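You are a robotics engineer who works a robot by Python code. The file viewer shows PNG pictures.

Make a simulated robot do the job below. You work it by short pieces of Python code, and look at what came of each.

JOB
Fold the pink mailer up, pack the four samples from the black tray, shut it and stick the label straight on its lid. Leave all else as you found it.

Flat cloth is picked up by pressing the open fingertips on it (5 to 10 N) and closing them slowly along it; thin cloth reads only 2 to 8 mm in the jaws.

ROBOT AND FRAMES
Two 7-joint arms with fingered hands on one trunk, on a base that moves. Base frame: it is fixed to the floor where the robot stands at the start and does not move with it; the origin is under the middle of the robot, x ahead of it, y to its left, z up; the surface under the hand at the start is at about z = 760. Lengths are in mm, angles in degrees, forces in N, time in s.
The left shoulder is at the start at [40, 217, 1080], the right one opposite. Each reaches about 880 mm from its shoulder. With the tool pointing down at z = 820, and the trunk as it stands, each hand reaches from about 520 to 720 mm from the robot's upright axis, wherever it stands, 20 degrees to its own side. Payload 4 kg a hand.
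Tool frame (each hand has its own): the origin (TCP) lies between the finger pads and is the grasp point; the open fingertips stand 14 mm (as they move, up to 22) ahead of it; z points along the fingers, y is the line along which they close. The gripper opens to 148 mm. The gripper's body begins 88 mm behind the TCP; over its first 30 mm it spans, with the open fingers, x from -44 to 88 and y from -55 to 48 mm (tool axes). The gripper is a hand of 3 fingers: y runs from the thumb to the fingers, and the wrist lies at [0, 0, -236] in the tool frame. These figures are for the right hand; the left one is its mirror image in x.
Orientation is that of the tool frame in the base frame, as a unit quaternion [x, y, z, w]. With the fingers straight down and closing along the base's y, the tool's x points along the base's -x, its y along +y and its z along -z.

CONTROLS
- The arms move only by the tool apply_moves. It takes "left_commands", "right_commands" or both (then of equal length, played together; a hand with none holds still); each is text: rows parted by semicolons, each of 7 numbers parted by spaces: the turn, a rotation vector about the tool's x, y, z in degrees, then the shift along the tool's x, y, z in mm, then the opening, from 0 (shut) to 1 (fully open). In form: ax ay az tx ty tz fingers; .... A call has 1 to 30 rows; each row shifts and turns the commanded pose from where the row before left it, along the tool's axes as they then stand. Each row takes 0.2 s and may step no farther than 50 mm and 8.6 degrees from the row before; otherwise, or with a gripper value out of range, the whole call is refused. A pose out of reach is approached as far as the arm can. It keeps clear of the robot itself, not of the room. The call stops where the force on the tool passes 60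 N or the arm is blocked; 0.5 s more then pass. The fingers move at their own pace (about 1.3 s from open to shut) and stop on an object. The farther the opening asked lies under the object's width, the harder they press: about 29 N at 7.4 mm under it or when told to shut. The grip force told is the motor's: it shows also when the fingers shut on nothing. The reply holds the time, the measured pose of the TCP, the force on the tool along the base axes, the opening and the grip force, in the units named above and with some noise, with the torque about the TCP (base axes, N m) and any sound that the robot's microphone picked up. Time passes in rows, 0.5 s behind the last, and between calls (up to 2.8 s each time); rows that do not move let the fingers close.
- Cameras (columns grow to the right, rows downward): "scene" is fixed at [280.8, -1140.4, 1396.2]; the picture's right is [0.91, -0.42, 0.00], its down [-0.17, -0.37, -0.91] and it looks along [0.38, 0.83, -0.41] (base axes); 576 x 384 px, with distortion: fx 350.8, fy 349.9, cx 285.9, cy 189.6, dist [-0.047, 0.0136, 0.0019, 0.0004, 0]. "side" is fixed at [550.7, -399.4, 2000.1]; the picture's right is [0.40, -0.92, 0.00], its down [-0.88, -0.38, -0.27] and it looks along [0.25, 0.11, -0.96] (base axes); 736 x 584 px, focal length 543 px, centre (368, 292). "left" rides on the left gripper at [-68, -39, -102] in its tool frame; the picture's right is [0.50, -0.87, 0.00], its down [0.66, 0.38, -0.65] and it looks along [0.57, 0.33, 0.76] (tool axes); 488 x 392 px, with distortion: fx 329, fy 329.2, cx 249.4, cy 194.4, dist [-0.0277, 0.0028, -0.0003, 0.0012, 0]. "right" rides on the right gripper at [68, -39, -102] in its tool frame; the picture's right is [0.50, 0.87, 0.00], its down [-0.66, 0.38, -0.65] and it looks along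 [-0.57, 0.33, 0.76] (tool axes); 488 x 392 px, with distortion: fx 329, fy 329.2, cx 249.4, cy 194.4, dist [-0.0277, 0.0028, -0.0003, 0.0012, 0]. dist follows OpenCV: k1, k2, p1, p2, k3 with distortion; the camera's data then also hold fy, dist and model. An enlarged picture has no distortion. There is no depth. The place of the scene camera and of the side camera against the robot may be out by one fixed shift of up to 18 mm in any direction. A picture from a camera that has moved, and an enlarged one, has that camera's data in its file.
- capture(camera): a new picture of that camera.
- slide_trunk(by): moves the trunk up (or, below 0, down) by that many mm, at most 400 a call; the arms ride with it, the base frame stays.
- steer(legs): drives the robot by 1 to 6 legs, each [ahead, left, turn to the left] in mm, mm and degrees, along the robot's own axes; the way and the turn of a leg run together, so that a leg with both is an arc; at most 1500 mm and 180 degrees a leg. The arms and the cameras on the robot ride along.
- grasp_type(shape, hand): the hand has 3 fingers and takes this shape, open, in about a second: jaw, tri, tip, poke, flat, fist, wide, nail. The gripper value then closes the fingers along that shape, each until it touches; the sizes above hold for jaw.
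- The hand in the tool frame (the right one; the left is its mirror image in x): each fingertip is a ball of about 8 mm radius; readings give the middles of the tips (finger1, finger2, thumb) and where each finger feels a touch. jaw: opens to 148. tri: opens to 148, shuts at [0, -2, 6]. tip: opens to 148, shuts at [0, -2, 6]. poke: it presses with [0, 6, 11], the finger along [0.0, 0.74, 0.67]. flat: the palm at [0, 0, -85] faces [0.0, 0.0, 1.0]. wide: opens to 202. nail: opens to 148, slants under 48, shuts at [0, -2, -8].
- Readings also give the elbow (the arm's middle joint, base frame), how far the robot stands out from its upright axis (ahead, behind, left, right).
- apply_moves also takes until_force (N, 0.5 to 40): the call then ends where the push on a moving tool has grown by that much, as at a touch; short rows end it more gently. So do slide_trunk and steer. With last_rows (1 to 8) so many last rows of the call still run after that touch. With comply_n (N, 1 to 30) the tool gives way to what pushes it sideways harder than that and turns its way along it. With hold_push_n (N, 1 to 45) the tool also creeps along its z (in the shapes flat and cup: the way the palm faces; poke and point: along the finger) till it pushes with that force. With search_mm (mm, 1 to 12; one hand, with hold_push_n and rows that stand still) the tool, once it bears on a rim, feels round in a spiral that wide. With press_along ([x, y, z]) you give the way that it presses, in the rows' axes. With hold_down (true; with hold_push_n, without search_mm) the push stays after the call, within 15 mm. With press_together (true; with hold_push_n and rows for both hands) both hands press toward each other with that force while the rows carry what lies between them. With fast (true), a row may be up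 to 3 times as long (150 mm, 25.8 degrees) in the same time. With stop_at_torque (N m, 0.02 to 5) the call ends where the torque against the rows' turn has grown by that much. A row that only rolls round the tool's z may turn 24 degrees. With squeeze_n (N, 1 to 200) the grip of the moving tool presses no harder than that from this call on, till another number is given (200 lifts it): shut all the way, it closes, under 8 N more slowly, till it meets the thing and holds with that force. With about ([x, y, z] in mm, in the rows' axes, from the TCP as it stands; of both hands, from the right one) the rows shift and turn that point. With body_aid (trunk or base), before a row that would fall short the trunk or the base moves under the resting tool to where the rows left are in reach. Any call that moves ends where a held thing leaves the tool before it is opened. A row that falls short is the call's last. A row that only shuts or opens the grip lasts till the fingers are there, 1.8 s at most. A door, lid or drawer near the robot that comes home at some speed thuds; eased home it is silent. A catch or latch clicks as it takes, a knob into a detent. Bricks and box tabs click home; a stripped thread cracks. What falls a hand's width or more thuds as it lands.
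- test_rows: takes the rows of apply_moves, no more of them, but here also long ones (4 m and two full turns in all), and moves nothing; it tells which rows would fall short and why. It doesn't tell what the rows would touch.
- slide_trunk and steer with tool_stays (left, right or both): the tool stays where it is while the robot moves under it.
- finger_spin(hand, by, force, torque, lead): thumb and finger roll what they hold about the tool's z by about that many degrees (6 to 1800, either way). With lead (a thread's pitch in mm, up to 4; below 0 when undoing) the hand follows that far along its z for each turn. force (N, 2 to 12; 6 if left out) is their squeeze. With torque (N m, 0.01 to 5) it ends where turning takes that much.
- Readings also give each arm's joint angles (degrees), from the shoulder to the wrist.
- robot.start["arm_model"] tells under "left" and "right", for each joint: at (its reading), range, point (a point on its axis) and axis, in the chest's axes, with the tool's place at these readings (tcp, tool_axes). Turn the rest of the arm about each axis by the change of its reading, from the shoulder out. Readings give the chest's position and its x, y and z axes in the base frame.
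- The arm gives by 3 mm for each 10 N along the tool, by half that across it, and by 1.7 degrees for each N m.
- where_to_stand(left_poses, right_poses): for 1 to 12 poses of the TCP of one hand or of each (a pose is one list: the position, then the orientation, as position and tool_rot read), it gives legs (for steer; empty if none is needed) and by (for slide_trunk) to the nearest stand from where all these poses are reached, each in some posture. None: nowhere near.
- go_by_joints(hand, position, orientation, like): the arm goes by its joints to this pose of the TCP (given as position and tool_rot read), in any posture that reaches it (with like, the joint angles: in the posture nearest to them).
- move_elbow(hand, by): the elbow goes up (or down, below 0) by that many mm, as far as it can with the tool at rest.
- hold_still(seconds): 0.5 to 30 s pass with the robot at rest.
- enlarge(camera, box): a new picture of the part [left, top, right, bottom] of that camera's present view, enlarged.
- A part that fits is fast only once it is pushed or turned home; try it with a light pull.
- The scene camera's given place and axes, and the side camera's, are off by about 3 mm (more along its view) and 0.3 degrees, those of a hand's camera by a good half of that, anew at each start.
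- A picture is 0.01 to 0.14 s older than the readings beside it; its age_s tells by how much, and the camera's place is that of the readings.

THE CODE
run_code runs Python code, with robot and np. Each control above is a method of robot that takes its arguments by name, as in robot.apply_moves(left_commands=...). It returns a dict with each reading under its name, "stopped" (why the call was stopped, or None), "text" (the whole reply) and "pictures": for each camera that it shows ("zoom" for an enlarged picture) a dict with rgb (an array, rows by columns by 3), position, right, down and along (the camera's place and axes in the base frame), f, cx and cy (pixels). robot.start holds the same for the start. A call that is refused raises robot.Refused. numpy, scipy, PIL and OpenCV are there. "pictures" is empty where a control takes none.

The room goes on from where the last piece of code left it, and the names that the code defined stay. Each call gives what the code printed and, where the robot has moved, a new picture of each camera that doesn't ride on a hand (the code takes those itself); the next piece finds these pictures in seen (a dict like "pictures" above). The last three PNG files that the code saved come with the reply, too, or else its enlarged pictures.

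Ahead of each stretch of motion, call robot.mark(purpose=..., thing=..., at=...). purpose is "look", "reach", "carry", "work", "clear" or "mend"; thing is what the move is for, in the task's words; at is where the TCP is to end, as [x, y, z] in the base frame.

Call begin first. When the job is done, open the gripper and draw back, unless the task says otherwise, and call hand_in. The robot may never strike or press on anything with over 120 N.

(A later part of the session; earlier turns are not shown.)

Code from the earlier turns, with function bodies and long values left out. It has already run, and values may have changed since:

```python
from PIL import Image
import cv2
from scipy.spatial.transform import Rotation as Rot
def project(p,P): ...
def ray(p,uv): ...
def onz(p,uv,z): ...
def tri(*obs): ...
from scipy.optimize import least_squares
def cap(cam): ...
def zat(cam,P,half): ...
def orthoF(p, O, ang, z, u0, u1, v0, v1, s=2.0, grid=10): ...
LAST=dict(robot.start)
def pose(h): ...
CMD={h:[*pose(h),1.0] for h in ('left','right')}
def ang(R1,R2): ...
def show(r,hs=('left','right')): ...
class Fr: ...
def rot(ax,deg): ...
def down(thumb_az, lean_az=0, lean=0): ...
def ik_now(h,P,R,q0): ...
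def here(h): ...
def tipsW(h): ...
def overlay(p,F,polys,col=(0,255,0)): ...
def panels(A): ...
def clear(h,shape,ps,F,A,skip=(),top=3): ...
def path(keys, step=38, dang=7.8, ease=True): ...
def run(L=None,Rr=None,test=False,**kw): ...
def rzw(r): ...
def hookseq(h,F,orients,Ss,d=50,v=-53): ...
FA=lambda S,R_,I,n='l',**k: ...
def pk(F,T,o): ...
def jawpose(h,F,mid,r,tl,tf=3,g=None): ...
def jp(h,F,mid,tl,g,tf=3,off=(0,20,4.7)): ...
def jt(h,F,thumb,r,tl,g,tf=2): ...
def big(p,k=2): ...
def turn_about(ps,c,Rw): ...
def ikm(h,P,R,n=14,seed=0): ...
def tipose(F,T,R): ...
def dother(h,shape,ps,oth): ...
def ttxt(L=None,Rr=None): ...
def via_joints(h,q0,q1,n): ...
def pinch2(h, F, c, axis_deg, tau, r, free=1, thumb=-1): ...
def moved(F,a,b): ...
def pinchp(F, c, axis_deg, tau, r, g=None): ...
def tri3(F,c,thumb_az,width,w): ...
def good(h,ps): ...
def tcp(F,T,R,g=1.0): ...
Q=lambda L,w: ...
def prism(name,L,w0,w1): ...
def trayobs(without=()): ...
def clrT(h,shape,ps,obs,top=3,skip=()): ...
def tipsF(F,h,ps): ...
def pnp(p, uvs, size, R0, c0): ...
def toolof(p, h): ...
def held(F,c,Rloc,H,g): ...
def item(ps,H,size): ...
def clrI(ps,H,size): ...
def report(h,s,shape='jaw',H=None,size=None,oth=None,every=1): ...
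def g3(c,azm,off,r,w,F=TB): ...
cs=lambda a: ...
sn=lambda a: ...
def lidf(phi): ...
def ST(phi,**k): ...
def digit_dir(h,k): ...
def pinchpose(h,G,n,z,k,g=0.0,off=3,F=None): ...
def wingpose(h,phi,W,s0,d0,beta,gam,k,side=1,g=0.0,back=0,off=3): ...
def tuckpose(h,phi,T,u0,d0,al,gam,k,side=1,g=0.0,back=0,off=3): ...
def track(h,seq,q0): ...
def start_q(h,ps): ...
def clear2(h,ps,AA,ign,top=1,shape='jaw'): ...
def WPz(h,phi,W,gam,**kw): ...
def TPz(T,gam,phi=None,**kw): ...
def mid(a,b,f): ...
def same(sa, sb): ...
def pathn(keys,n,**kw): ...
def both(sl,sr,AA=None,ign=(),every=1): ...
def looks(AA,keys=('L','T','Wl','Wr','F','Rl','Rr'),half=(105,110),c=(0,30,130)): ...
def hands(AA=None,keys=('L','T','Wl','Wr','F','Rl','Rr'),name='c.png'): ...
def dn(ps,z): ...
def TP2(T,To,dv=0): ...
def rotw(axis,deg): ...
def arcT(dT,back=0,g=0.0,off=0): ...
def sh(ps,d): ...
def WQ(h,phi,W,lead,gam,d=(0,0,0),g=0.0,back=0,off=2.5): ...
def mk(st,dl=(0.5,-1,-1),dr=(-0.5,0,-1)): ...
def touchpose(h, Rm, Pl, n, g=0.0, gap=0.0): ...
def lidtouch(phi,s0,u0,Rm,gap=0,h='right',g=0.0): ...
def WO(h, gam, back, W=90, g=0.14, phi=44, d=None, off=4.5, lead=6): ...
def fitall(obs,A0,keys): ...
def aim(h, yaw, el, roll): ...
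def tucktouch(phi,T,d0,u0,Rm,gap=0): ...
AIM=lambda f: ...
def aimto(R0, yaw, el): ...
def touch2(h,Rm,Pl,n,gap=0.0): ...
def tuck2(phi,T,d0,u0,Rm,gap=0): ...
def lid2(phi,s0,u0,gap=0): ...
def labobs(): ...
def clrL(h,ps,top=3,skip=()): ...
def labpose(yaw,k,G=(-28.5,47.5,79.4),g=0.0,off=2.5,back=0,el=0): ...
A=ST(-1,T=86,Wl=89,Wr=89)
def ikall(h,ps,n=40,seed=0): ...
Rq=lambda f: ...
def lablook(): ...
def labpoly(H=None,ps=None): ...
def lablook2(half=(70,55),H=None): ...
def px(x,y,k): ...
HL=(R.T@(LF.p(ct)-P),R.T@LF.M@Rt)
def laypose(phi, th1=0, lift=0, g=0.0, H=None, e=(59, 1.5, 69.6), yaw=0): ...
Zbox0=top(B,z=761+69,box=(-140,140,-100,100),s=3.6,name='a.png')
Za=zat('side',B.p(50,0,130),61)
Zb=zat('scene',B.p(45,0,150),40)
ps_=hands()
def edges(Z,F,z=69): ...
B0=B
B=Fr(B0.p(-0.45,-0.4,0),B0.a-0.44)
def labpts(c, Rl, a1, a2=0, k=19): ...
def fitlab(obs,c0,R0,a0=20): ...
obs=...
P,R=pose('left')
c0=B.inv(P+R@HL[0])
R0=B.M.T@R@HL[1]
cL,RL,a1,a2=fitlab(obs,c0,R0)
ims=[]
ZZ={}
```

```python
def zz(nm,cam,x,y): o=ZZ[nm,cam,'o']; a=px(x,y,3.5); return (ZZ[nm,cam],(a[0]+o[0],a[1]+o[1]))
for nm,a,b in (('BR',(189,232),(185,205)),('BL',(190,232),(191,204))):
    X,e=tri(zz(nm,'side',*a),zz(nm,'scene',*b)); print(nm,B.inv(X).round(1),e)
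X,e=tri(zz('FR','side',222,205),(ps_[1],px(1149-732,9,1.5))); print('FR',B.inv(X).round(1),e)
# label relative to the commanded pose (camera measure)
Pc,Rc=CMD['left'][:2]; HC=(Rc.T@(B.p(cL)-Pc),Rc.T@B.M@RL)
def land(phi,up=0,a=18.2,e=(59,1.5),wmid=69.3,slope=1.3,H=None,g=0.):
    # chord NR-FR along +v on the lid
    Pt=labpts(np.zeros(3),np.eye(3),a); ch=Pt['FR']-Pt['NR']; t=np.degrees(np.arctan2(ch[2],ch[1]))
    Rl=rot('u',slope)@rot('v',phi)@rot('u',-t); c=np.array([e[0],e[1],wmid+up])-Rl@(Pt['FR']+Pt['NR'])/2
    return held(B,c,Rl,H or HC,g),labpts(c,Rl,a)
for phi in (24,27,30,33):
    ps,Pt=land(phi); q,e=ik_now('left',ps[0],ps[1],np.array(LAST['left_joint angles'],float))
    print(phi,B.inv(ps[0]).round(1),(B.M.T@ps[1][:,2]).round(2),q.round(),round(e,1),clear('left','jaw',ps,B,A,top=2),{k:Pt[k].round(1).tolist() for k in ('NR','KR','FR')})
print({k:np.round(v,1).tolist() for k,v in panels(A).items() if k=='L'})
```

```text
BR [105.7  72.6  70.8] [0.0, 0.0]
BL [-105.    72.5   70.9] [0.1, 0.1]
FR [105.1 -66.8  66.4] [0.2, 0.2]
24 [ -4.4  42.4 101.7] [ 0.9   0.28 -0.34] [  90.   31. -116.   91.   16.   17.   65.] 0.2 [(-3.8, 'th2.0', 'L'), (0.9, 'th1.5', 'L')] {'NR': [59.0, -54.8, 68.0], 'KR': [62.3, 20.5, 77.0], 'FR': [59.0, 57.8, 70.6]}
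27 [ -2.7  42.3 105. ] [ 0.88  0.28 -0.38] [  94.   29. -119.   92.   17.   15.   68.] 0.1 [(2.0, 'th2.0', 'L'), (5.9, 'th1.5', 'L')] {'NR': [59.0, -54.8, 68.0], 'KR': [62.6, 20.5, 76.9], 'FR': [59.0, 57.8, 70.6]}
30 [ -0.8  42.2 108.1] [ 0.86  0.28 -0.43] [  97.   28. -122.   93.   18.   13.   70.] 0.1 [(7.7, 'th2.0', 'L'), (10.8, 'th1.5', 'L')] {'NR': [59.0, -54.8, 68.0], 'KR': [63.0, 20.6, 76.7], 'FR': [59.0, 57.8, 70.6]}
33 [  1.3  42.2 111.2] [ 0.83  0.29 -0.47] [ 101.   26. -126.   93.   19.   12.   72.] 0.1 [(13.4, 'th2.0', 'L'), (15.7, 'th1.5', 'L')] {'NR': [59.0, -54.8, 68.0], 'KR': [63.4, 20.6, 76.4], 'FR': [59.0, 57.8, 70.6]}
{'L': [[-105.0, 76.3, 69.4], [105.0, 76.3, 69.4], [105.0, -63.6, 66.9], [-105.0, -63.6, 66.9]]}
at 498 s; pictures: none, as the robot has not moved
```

```python
def land2(phi,up=0,**k): return land(phi,up,wmid=68.8,slope=1.8,**k)
ps,Pt=land2(29.5,4.5)
m=mid(here('left'),ps,0.6); m=(m[0],ps[1],0.)
sl=path([here('left'),m,ps],step=14,dang=4); both(sl,None); t=ttxt(L=sl); print(t)
if t=='OK':
    robot.mark(purpose='carry',thing='label',at=[float(x) for x in ps[0]])
    r=run(L=sl); show(r,('left',)); print(B.inv(pose('left')[0]).round(1),B.inv(CMD['left'][0]).round(1),ang(pose('left')[1],CMD['left'][1]))
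    order=['FR','KR','NR','NL','KL','FL','FR']; tgt=[(-17,-55.5,66.8),(59,-55.5,66.8),(59,58.5,70.4),(-17,58.5,70.4),(-17,-55.5,66.8)]
    def lablook3(Pt=None):
        Za=zat('side',B.p(30,0,85),61); Zb=zat('scene',B.p(30,0,85),44); out=[Za,Zb]
        for Z,k,nm in ((Za,1.6,'a.png'),(Zb,2,'b.png')):
            im=dict(Z); im['rgb']=overlay(Z,B,[tgt],(0,0,255)); Image.fromarray(big(im,k)).save(nm)
        return out+hands()
    Za,Zb,hl,hr=lablook3()
    for k in ('NL','NR','KR','FR'): print(k,((project(Za,B.p(Pt[k]))[0]+.5)*1.6-.5).round(),((project(Zb,B.p(Pt[k]))[0]+.5)*2-.5).round())
```

```text
0 [ 13.  44. 167.] [ 103   27 -121   95   17   13   69] 0 [(65.0, 'th2.0', 'L')] | [113. -17. 108.] [ 90  43 -88  99 128 -90   1] 0 [(19.7, 'th0.0', 'Rr')] 73.2
1 [ 10.  43. 155.] [ 102   27 -122   94   18   13   70] 0 [(53.2, 'th2.0', 'L')] | [113. -17. 108.] [ 90  43 -88  99 128 -90   1] 0 [(19.7, 'th0.0', 'Rr')] 74.6
2 [  7.  43. 143.] [ 101   27 -123   94   19   13   72] 0 [(41.5, 'th2.0', 'L')] | [113. -17. 108.] [ 90  43 -88  99 128 -90   1] 0 [(19.7, 'th0.0', 'Rr')] 77.7
3 [  4.  43. 130.] [ 100   28 -122   94   19   13   71] 0 [(29.4, 'th2.0', 'L')] | [113. -17. 108.] [ 90  43 -88  99 128 -90   1] 0 [(19.7, 'th0.0', 'Rr')] 81.7
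4 [  1.  42. 118.] [  98   28 -122   93   18   13   70] 0 [(17.1, 'th2.0', 'L')] | [113. -17. 108.] [ 90  43 -88  99 128 -90   1] 0 [(19.7, 'th0.0', 'Rr')] 86.0
5 [ -1.  42. 112.] [  97   28 -122   93   18   13   69] 0 [(11.0, 'th2.0', 'L')] | [113. -17. 108.] [ 90  43 -88  99 128 -90   1] 0 [(19.7, 'th0.0', 'Rr')] 88.2
OK
stopped: None t 499.4
left P [520.4, -531.7, 871.3] F [-1.0, 0.5, 0.3] T [-0.03, 0.03, 0.0] w 0.4 g 10.0 q [97.0, 28.0, -122.0, 94.0, 18.0, 13.0, 69.0]
   left_touch : [None, None, [0.7, -2.4, 5.9]]
   left joints allow a turn about the tool's z of : [310.0, -150.0]
[ -0.9  41.4 110.3] [ -1.1  41.9 112. ] 0.3105045520349251
NL [269. 407.] [408.  95.]
NR [389. 710.] [248. 477.]
KR [742. 594.] [612. 555.]
FR [900. 501.] [820. 621.]
at 499 s; pictures: scene, side, a.png, b.png, c.png
```

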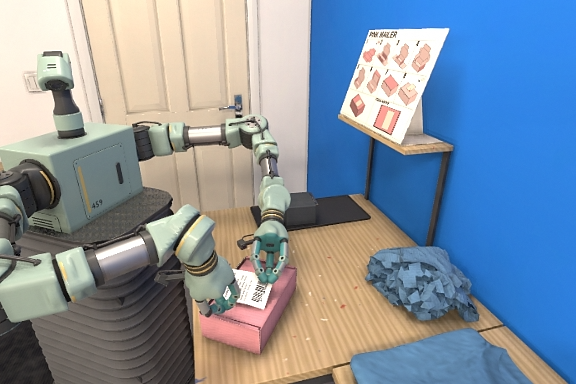

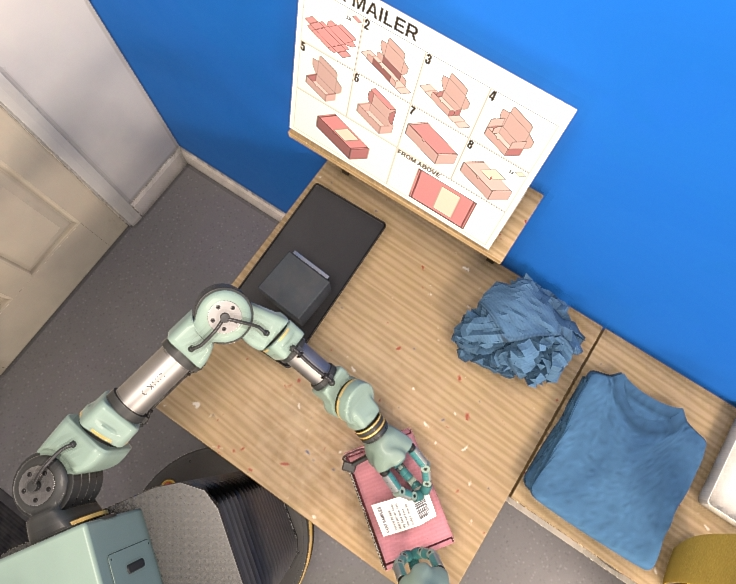

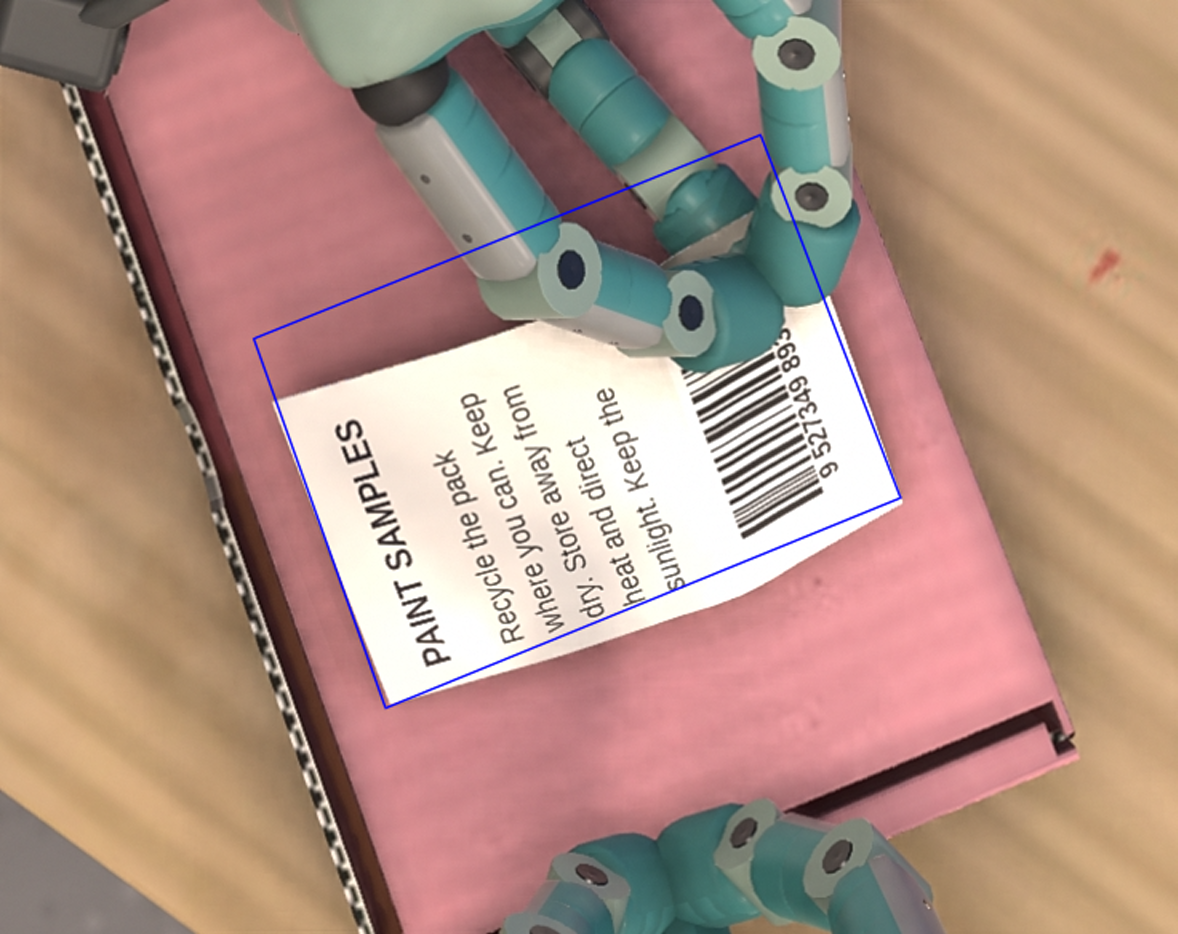

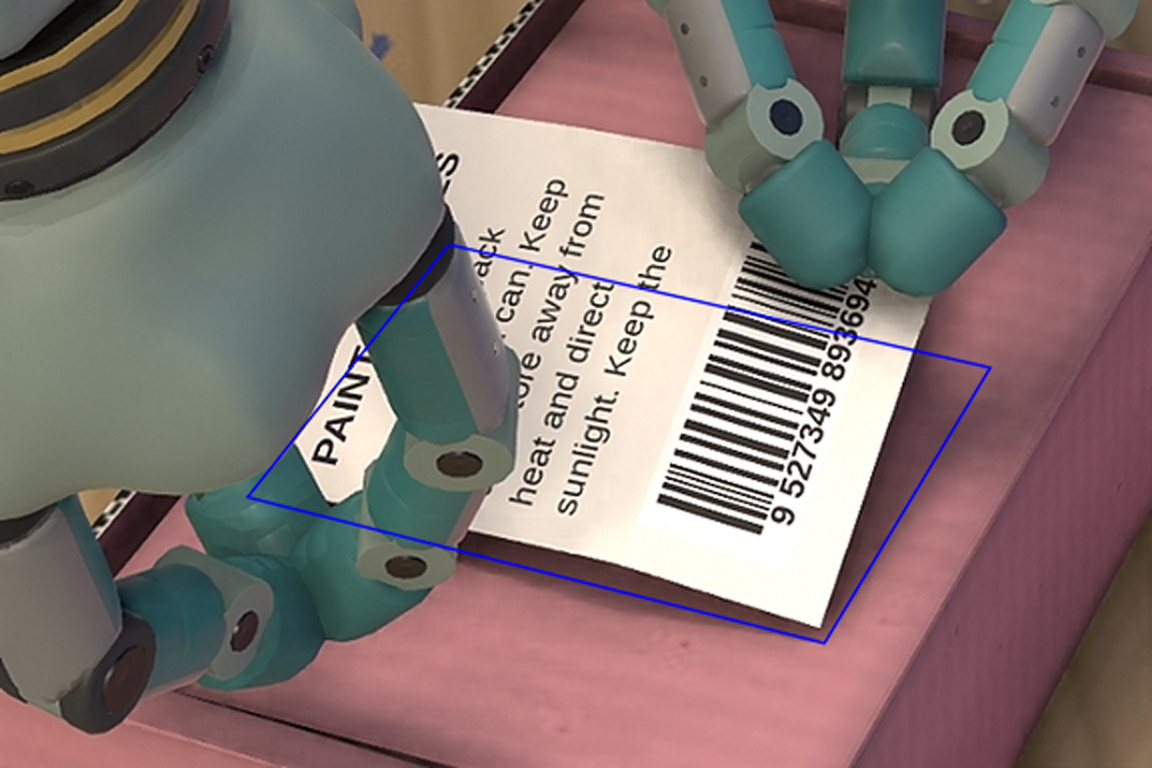

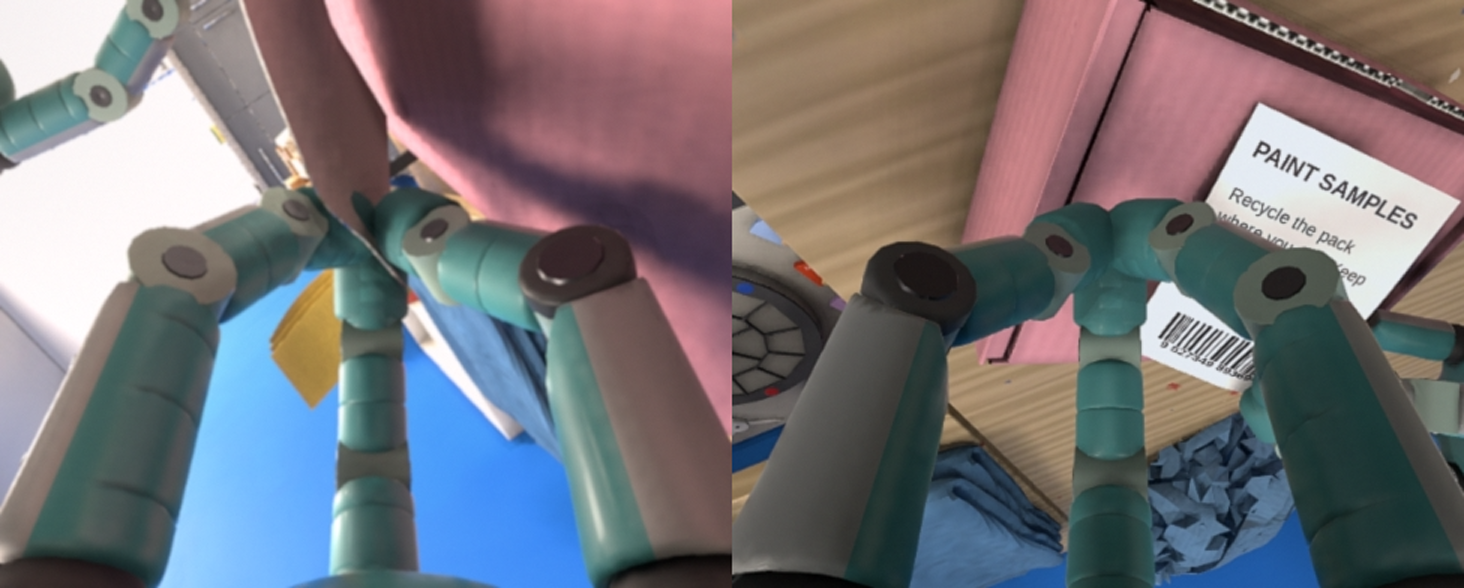

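```python
obs=[(Za,'NL',px(273,402,1.6),1),(Za,'NR',px(390,706,1.6),1),(Za,'FR',px(902,503,1.6),1),(Za,'KR',px(742,597,1.6),0.4),(Zb,'FR',px(820,628,2),1),(Zb,'KR',px(595,557,2),0.3),
     (hr,'NR',px(1256-732,102,1.5),0.6),(hr,'NL',px(1458-732,201,1.5),0.6)]
Pc,Rc=CMD['left'][:2]
cL,RL,a1,a2=fitlab(obs,B.inv(Pc+Rc@HC[0]),B.M.T@Rc@HC[1])
Pt=labpts(cL,RL,a1,a2)
for k,v in Pt.items(): print(k,v.round(1),'above lid',round(v[2]-(68.6+0.032*(v[1]-1.5)),1))
for k,a,b in (('NL',0,7),('FR',2,4),('NR',1,6)):
    X,e=tri((obs[a][0],obs[a][2]),(obs[b][0],obs[b][2])); print(k,B.inv(X).round(1),e)
# where the cameras see the right fingertips against the readings
print([B.inv(t).round(1) for t in tipsW('right')], B.inv(pose('right')[0]).round(1),B.inv(CMD['right'][0]).round(1))
Z1=zat('side',B.p(110,-18,102),30); Z2=zat('scene',B.p(110,-18,102),24)
for Z,nm,k in ((Z1,'a.png',1.3),(Z2,'b.png',1.6)):
    im=big(Z,k)
    for t in tipsW('right'):
        uv=(project(Z,t)[0]+.5)*k-.5; rr=8*k*Z['f']/((t-Z['position'])@np.array(Z['along'])); cv2.circle(im,tuple(int(x) for x in uv),int(rr),(255,0,0),1)
    Image.fromarray(im).save(nm)
```

```text
res [0.2 0.2 0.2 0.2 0.2 0.9 0.3 0.1] bend [20.7  0. ] c [ 32.8   1.7 102.2] yaw,th1,phi [ 6.3 -9.6 29.8]
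FR [59.7 58.  74. ] above lid 3.6
KR [63.8 20.8 80.4] above lid 11.2
MR [ 61.2 -16.7  74.8] above lid 6.8
NR [ 58.7 -54.2  69.3] above lid 2.5
NL [ -7.5 -55.2 106.6] above lid 39.8
ML [ -5.  -17.7 112.1] above lid 44.1
KL [ -2.4  19.8 117.7] above lid 48.5
FL [ -6.5  57.1 111.3] above lid 40.9
NL [ -7.6 -55.1 106.7] [0.0, 0.0]
FR [59.6 58.2 74. ] [0.0, 0.0]
NR [ 58.8 -54.4  68.8] [0.1, 0.1]
[array([104.6, -20.8, 101.2]), array([106.1, -10.9, 100.2]), array([113.4, -16.8,  99.5])] [110.9 -16.1 105.8] [112.6 -16.7 108. ]
at 499 s; pictures: a.png, b.png
```

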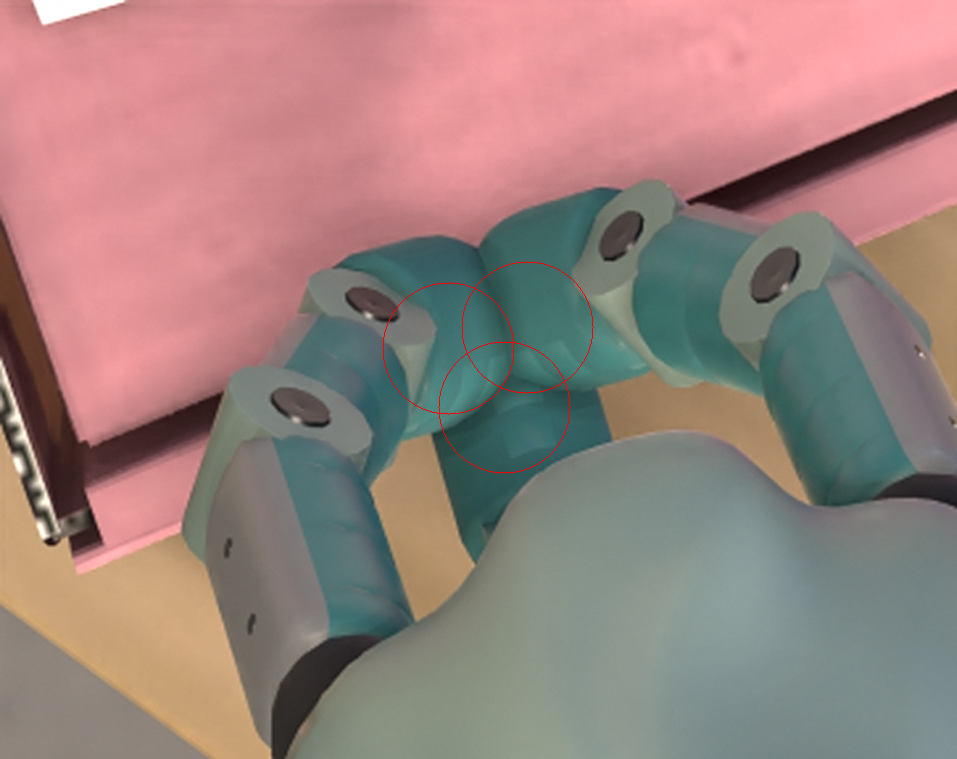

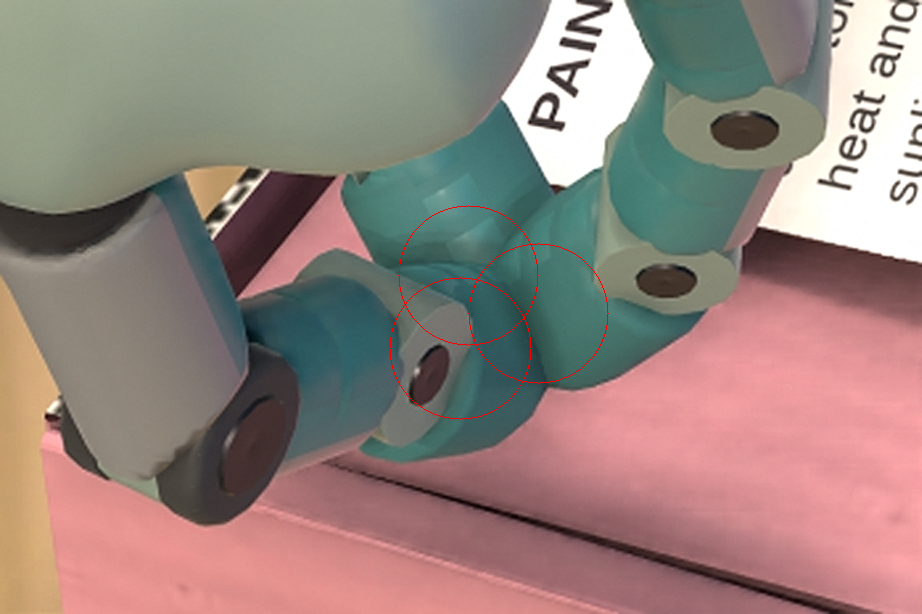

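```python
hL=here('left'); e0=B.p(59,1.5,72)
t1=turn_about(hL,e0,rotw([0,0,1],0.4)); t1=sh(t1,(-0.3,0,-3.3))
Rp=B.R(down(0,0,3)); pre=(B.p(62.5,-15,101),Rp,0.1)
m=mid(here('right'),pre,0.55); m=(m[0]+np.array([0,0,3.]),m[1],0.1)
sr=path([here('right'),m,pre],step=14,dang=5); sl=[mid(hL,t1,min(1,(i+1)/3)) for i in range(len(sr))]
both(sl,sr); t=ttxt(L=sl,Rr=sr); print(t)
if t=='OK':
    robot.mark(purpose='carry',thing='label',at=[float(x) for x in t1[0]])
    r=run(L=sl,Rr=sr,squeeze_n=10); show(r)
    print(B.inv(pose('left')[0]).round(1),B.inv(pose('right')[0]).round(1),[B.inv(t).round(1) for t in tipsW('right')])
    Za,Zb,hl,hr=lablook3()
```

```text
0 [ -1.  42. 111.] [  97   28 -121   93   18   13   69] 0 [(9.9, 'th2.0', 'L')] | [101. -16. 108.] [ 92  40 -90  98 128 -93   3] 0 [(19.0, 'th0.0', 'Rr')] 74.5
1 [ -2.  42. 110.] [  97   28 -121   93   18   13   69] 0 [(8.8, 'th2.0', 'L')] | [ 90. -16. 107.] [ 94  36 -91  97 128 -95   5] 0 [(19.3, 'th0.0', 'Ir')] 60.0
2 [ -2.  41. 109.] [  96   28 -121   93   18   12   69] 0 [(7.7, 'th2.0', 'L')] | [ 79. -16. 106.] [ 95  33 -93  96 128 -97   7] 0 [(19.9, 'th0.0', 'L')] 46.0
3 [ -2.  41. 109.] [  96   28 -121   93   18   12   69] 0 [(7.7, 'th2.0', 'L')] | [ 68. -15. 103.] [ 96  29 -95  95 128 -99   9] 0 [(17.5, 'th0.0', 'L')] 31.9
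4 [ -2.  41. 109.] [  96   28 -121   93   18   12   69] 0 [(7.7, 'th2.0', 'L')] | [ 62. -15. 101.] [  97   27  -96   94  128 -100   10] 0 [(15.9, 'th0.0', 'L')] 25.0
OK
stopped: None t 501.0
left P [519.7, -530.7, 869.0] F [0.5, 0.5, 0.0] T [-0.01, 0.01, 0.02] w 0.4 g 10.4 q [97.0, 29.0, -121.0, 94.0, 18.0, 12.0, 69.0]
right P [437.4, -534.9, 860.4] F [-0.1, 0.2, -0.3] T [0.01, 0.03, 0.0] w 14.4 g 0.0 q [97.0, 27.0, -96.0, 94.0, 127.0, -100.0, 10.0]
   left_touch : [None, None, [-0.5, -2.0, 5.9]]
   left joints allow a turn about the tool's z of : [310.0, -150.0]
   right joints allow a turn about the tool's z of : [200.0, -220.0]
[ -1.1  40.2 108. ] [ 60.7 -14.3  99.4] [array([ 53.2, -27.7,  94. ]), array([53.6, -1. , 94. ]), array([ 76.2, -14.5,  92.7])]
at 501 s; pictures: scene, side, a.png, b.png, c.png
```

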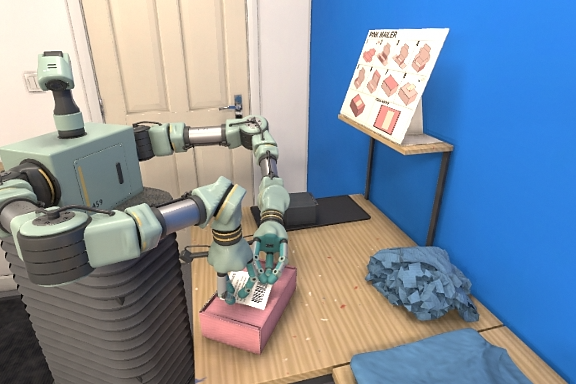

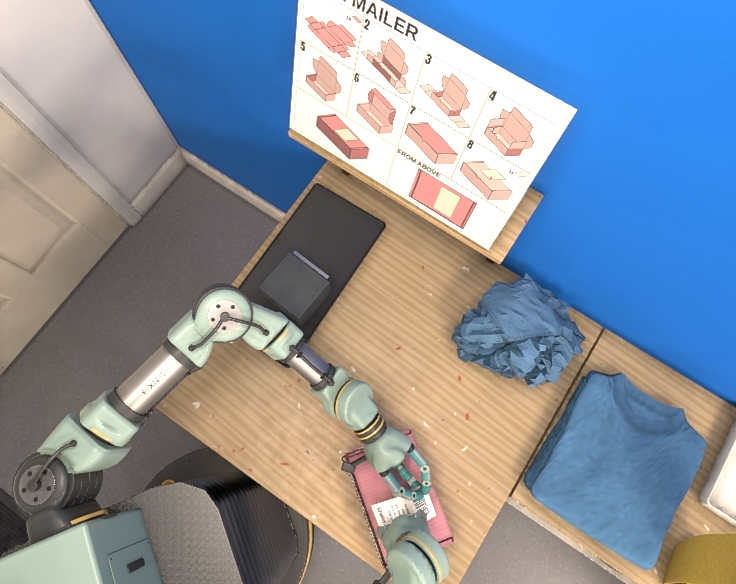

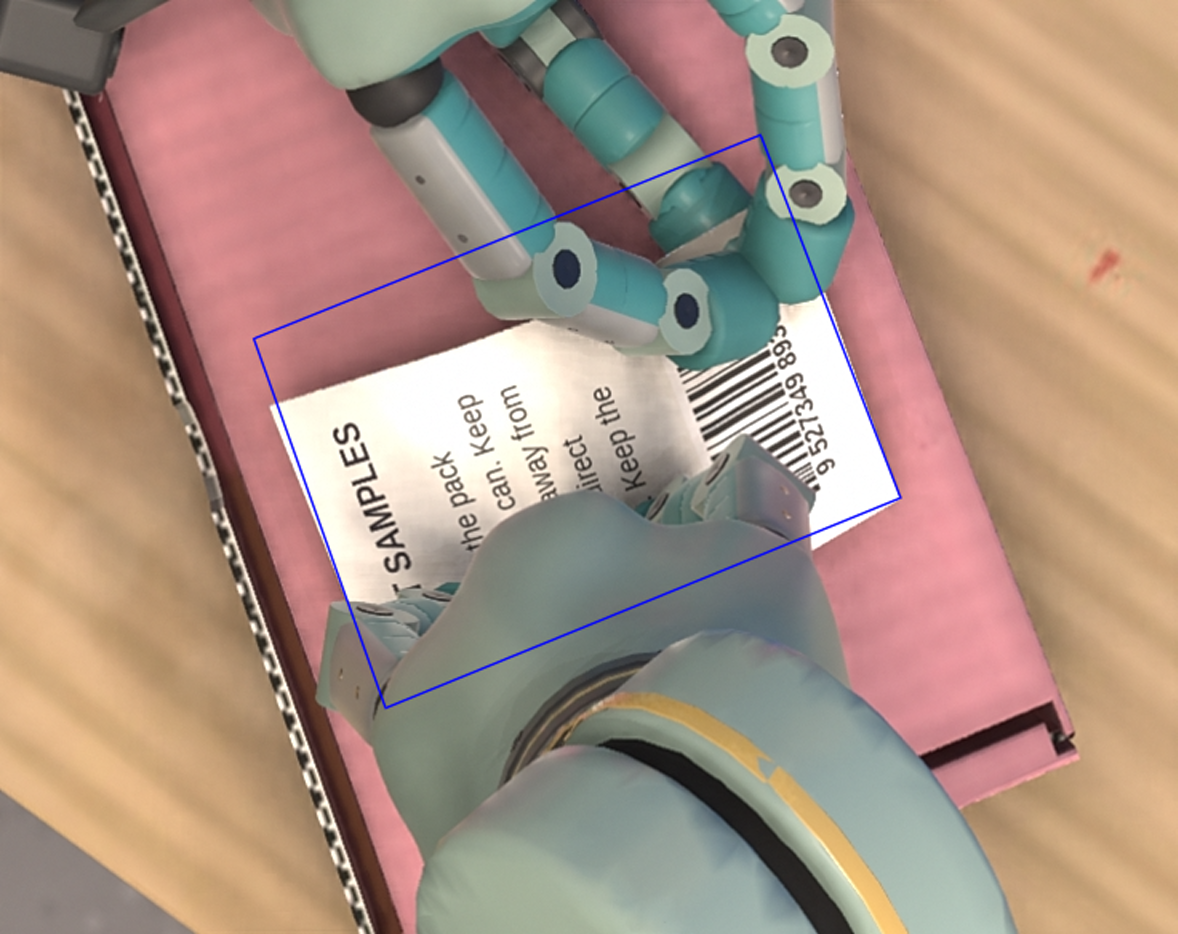

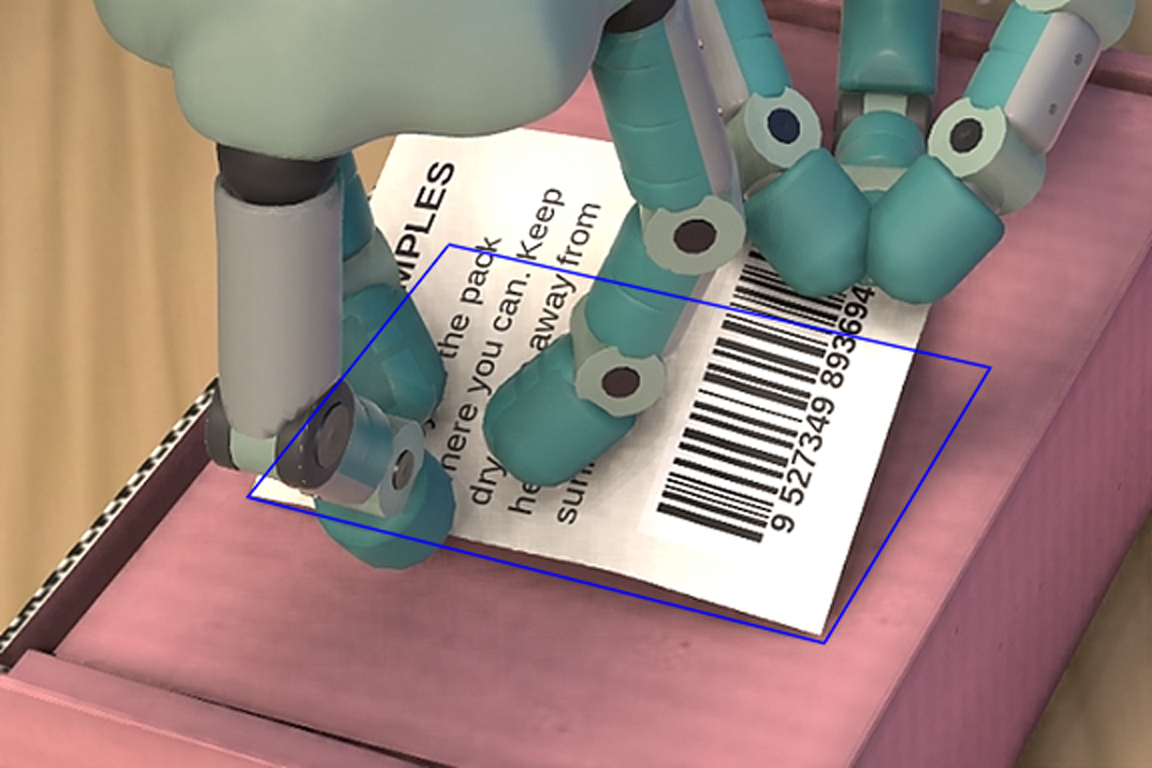

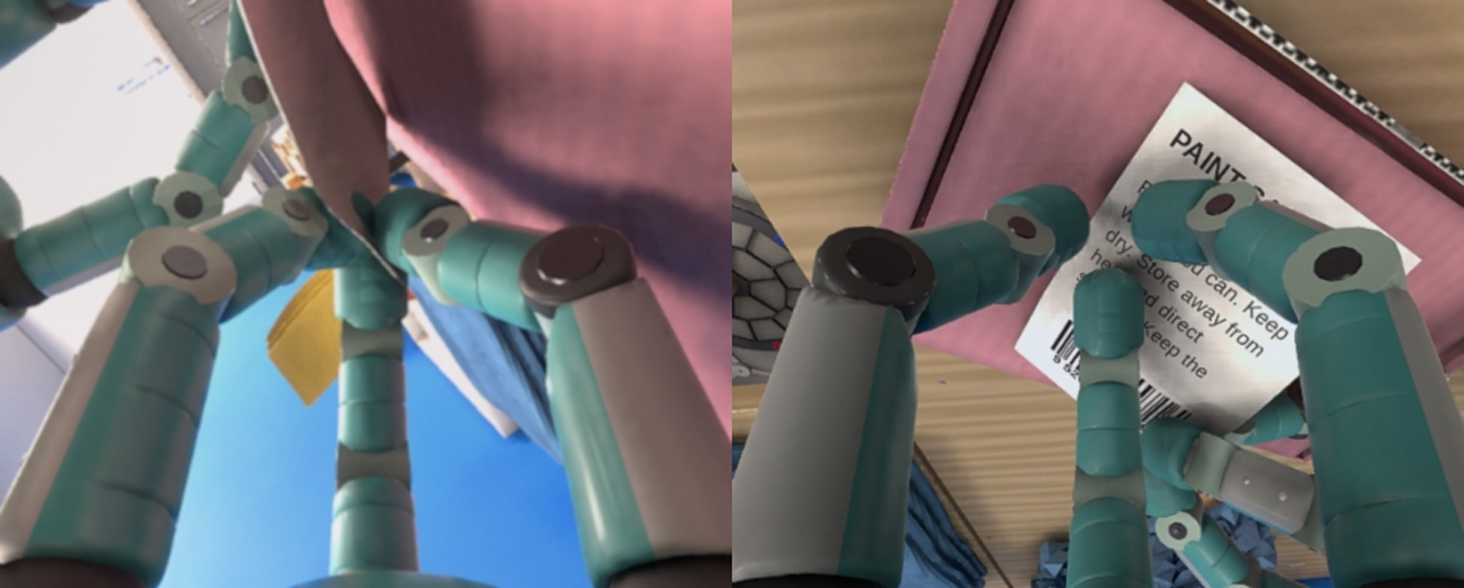

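```python
hR=here('right'); hL=here('left')
sr=[sh(hR,(min(i*0.4,1.2),0,-2*i)) for i in range(1,9)]
robot.mark(purpose='work',thing='label',at=[float(x) for x in sr[-1][0]])
r=run(Rr=sr,until_force=2.0); show(r)
print(B.inv(pose('left')[0]).round(1),B.inv(pose('right')[0]).round(1),[B.inv(t).round(1) for t in tipsW('right')])
Za,Zb,hl,hr=lablook3()
```

```text
stopped: stopped in row 8 (right hand): the force on the tool changed by as much as was asked; the commanded pose now lies on the row's line, as far along as the tool got t 503.5
left P [519.7, -530.8, 868.8] F [0.6, -0.1, -0.6] T [-0.02, 0.01, 0.02] w 0.4 g 10.5 q [97.0, 29.0, -121.0, 94.0, 18.0, 12.0, 69.0]
right P [435.7, -534.8, 846.1] F [0.0, 0.1, 2.0] T [0.01, 0.01, 0.01] w 14.2 g 0.1 q [95.0, 27.0, -96.0, 95.0, 125.0, -99.0, 10.0]
   left_touch : [None, None, [-0.7, -2.5, 6.0]]
   right_touch : [None, [-9.7, 10.7, 13.5], None]
   right joints allow a turn about the tool's z of : [200.0, -220.0]
   stopped in row 8 (right hand) : the force on the tool changed by as much as was asked; the commanded pose now lies on the row's line, as far along as the tool got
[ -1.   40.3 107.8] [ 61.8 -15.6  85.1] [array([ 54.4, -29. ,  79.7]), array([54.5, -2.1, 81.1]), array([ 77.3, -15.7,  78.4])]
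at 503 s; pictures: scene, side, a.png, b.png, c.png
```

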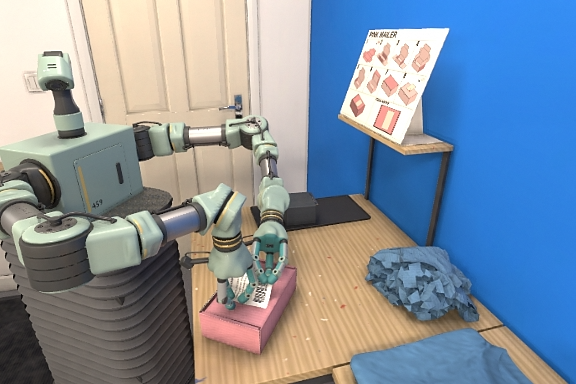

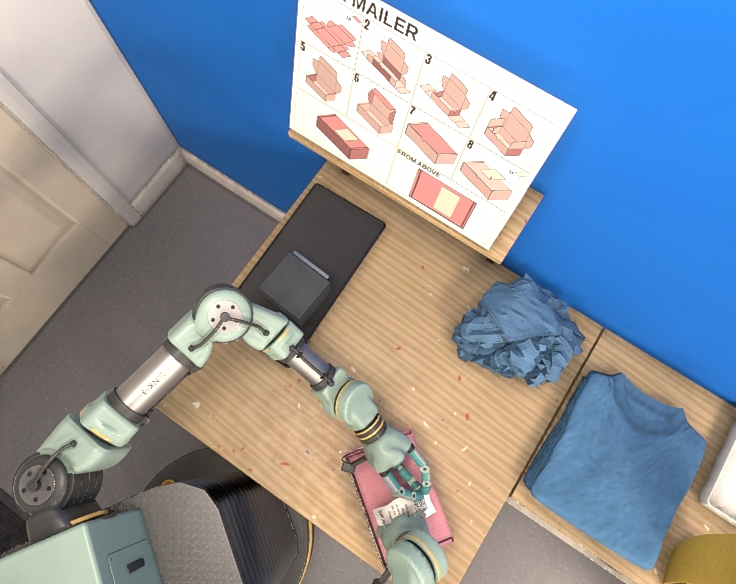

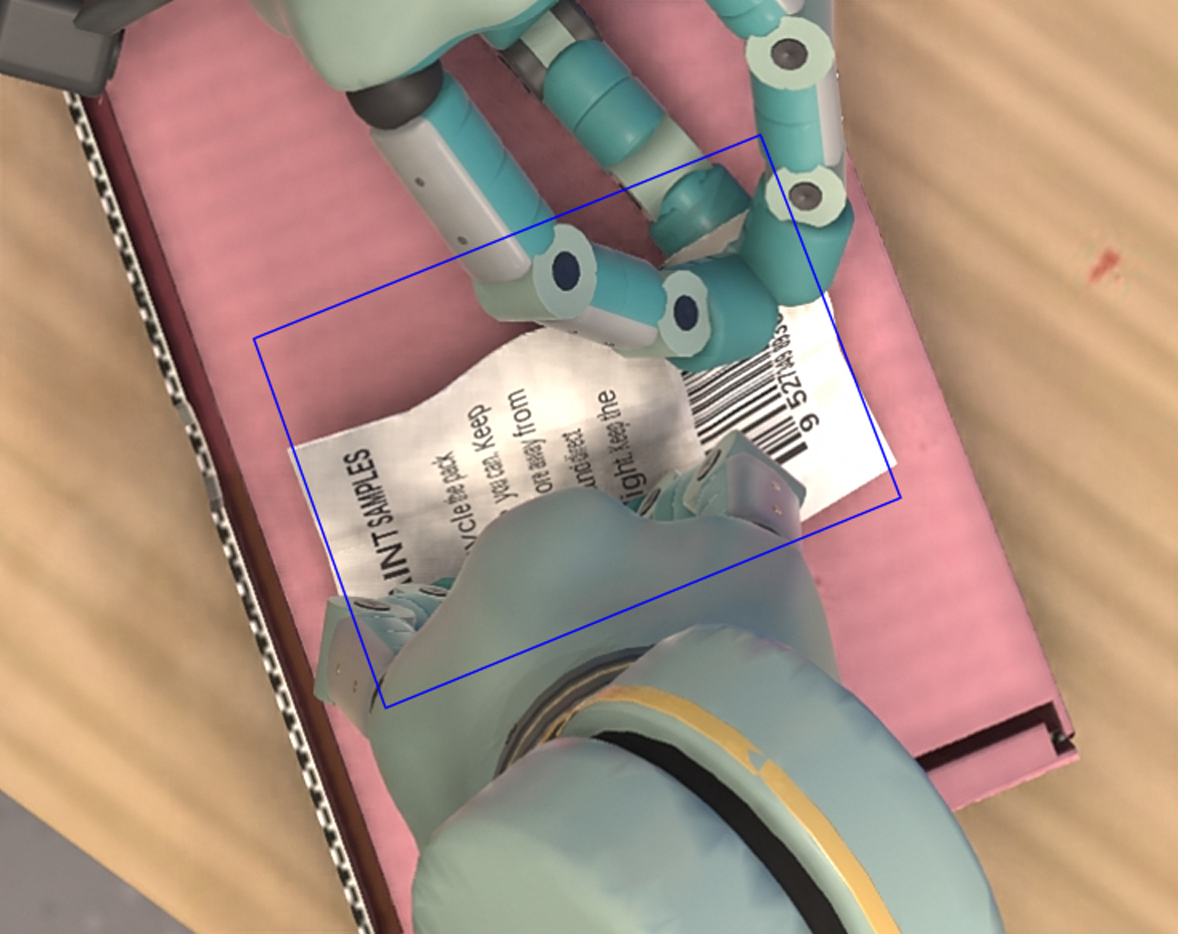

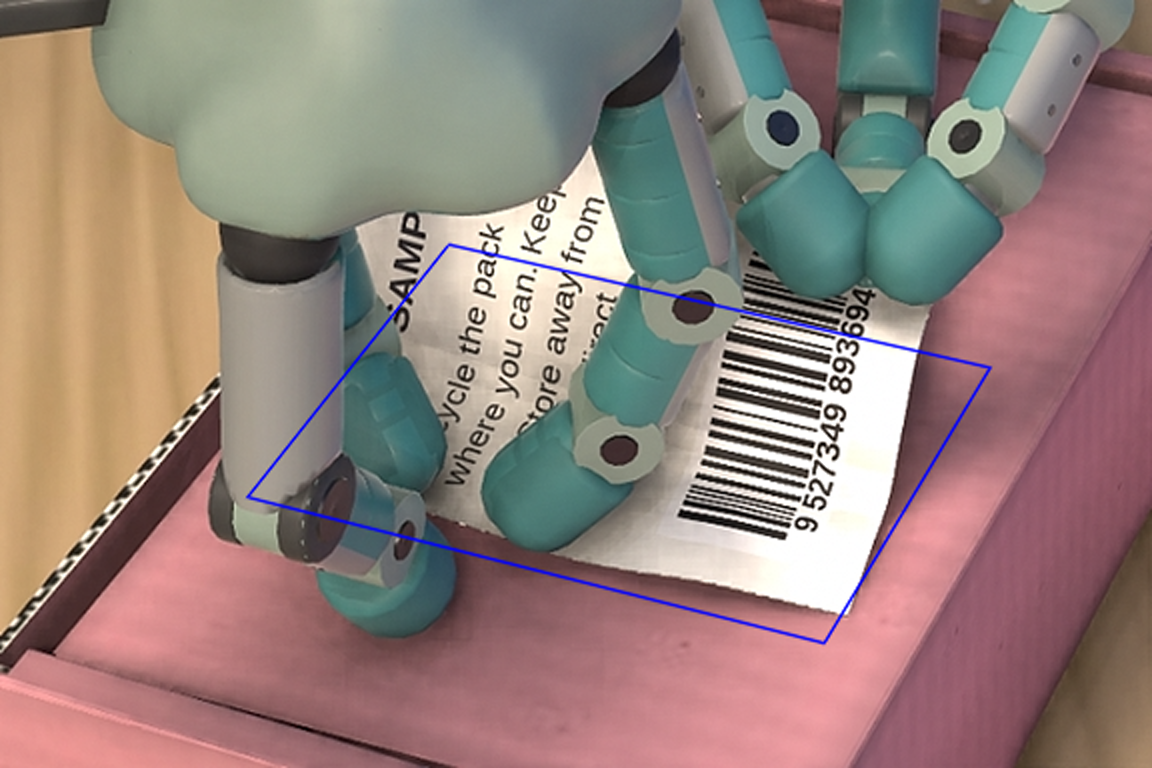

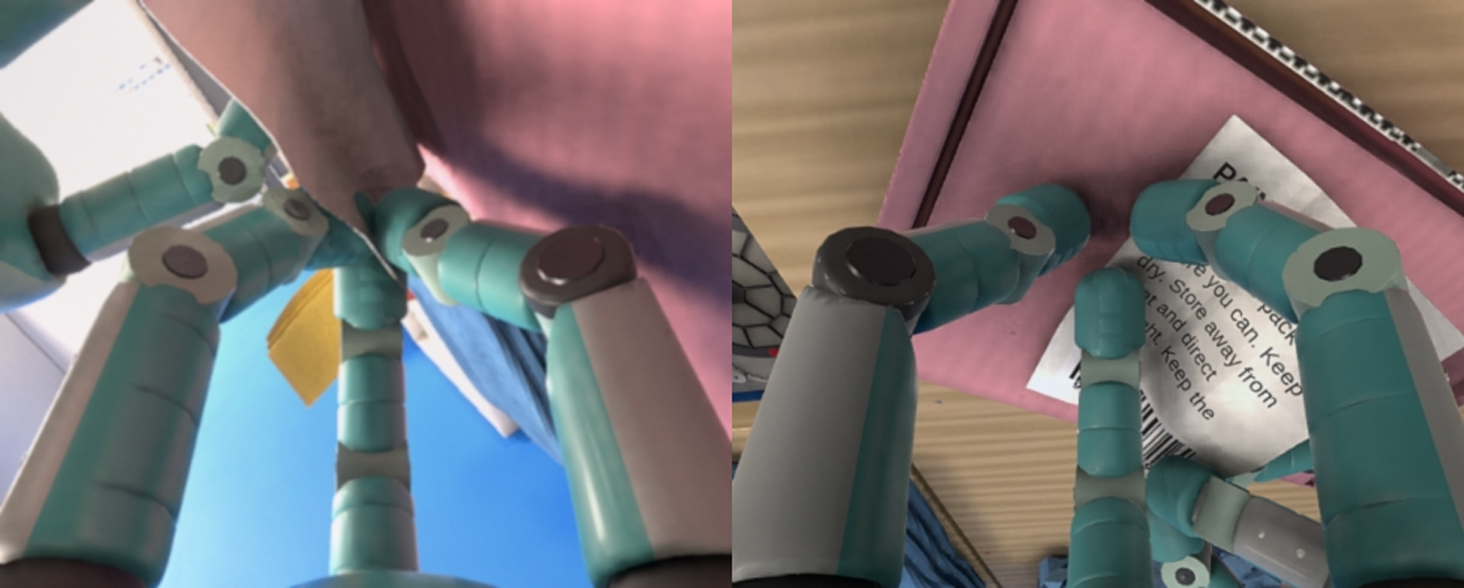

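```python
Z1=zat('side',B.p(25,0,85),45); Z2=zat('scene',B.p(40,10,85),32)
Image.fromarray(big(Z1,1.6)).save('a.png'); Image.fromarray(big(Z2,2)).save('b.png')
hr=cap('right'); hl=cap('left'); Image.fromarray(big(hr,2.4)).save('c.png')
for k,o in (('FR',[(Za,px(897,463,1.6)),(Zb,px(849,615,2))]),('FR',[(Za,px(897,463,1.6)),(hr,px(1027-732,390,1.5))])):
    X,e=tri(*o); print(k,B.inv(X).round(1),e)
print('NR on lid',B.inv(onz(hr,px(1233-732,114,1.5),761+67.5)).round(1))
print('NL',B.inv(tri((Za,px(288,449,1.6)),(hr,px(1468-732,347,1.5)))[0]).round(1))
```

```text
FR [52.5 60.4 71.5] [0.0, 0.0]
FR [51.6 59.9 73. ] [0.8, 0.8]
NR on lid [ 48.9 -58.   67.5]
NL [  0.2 -55.1 121.5]
at 503 s; pictures: a.png, b.png, c.png
```

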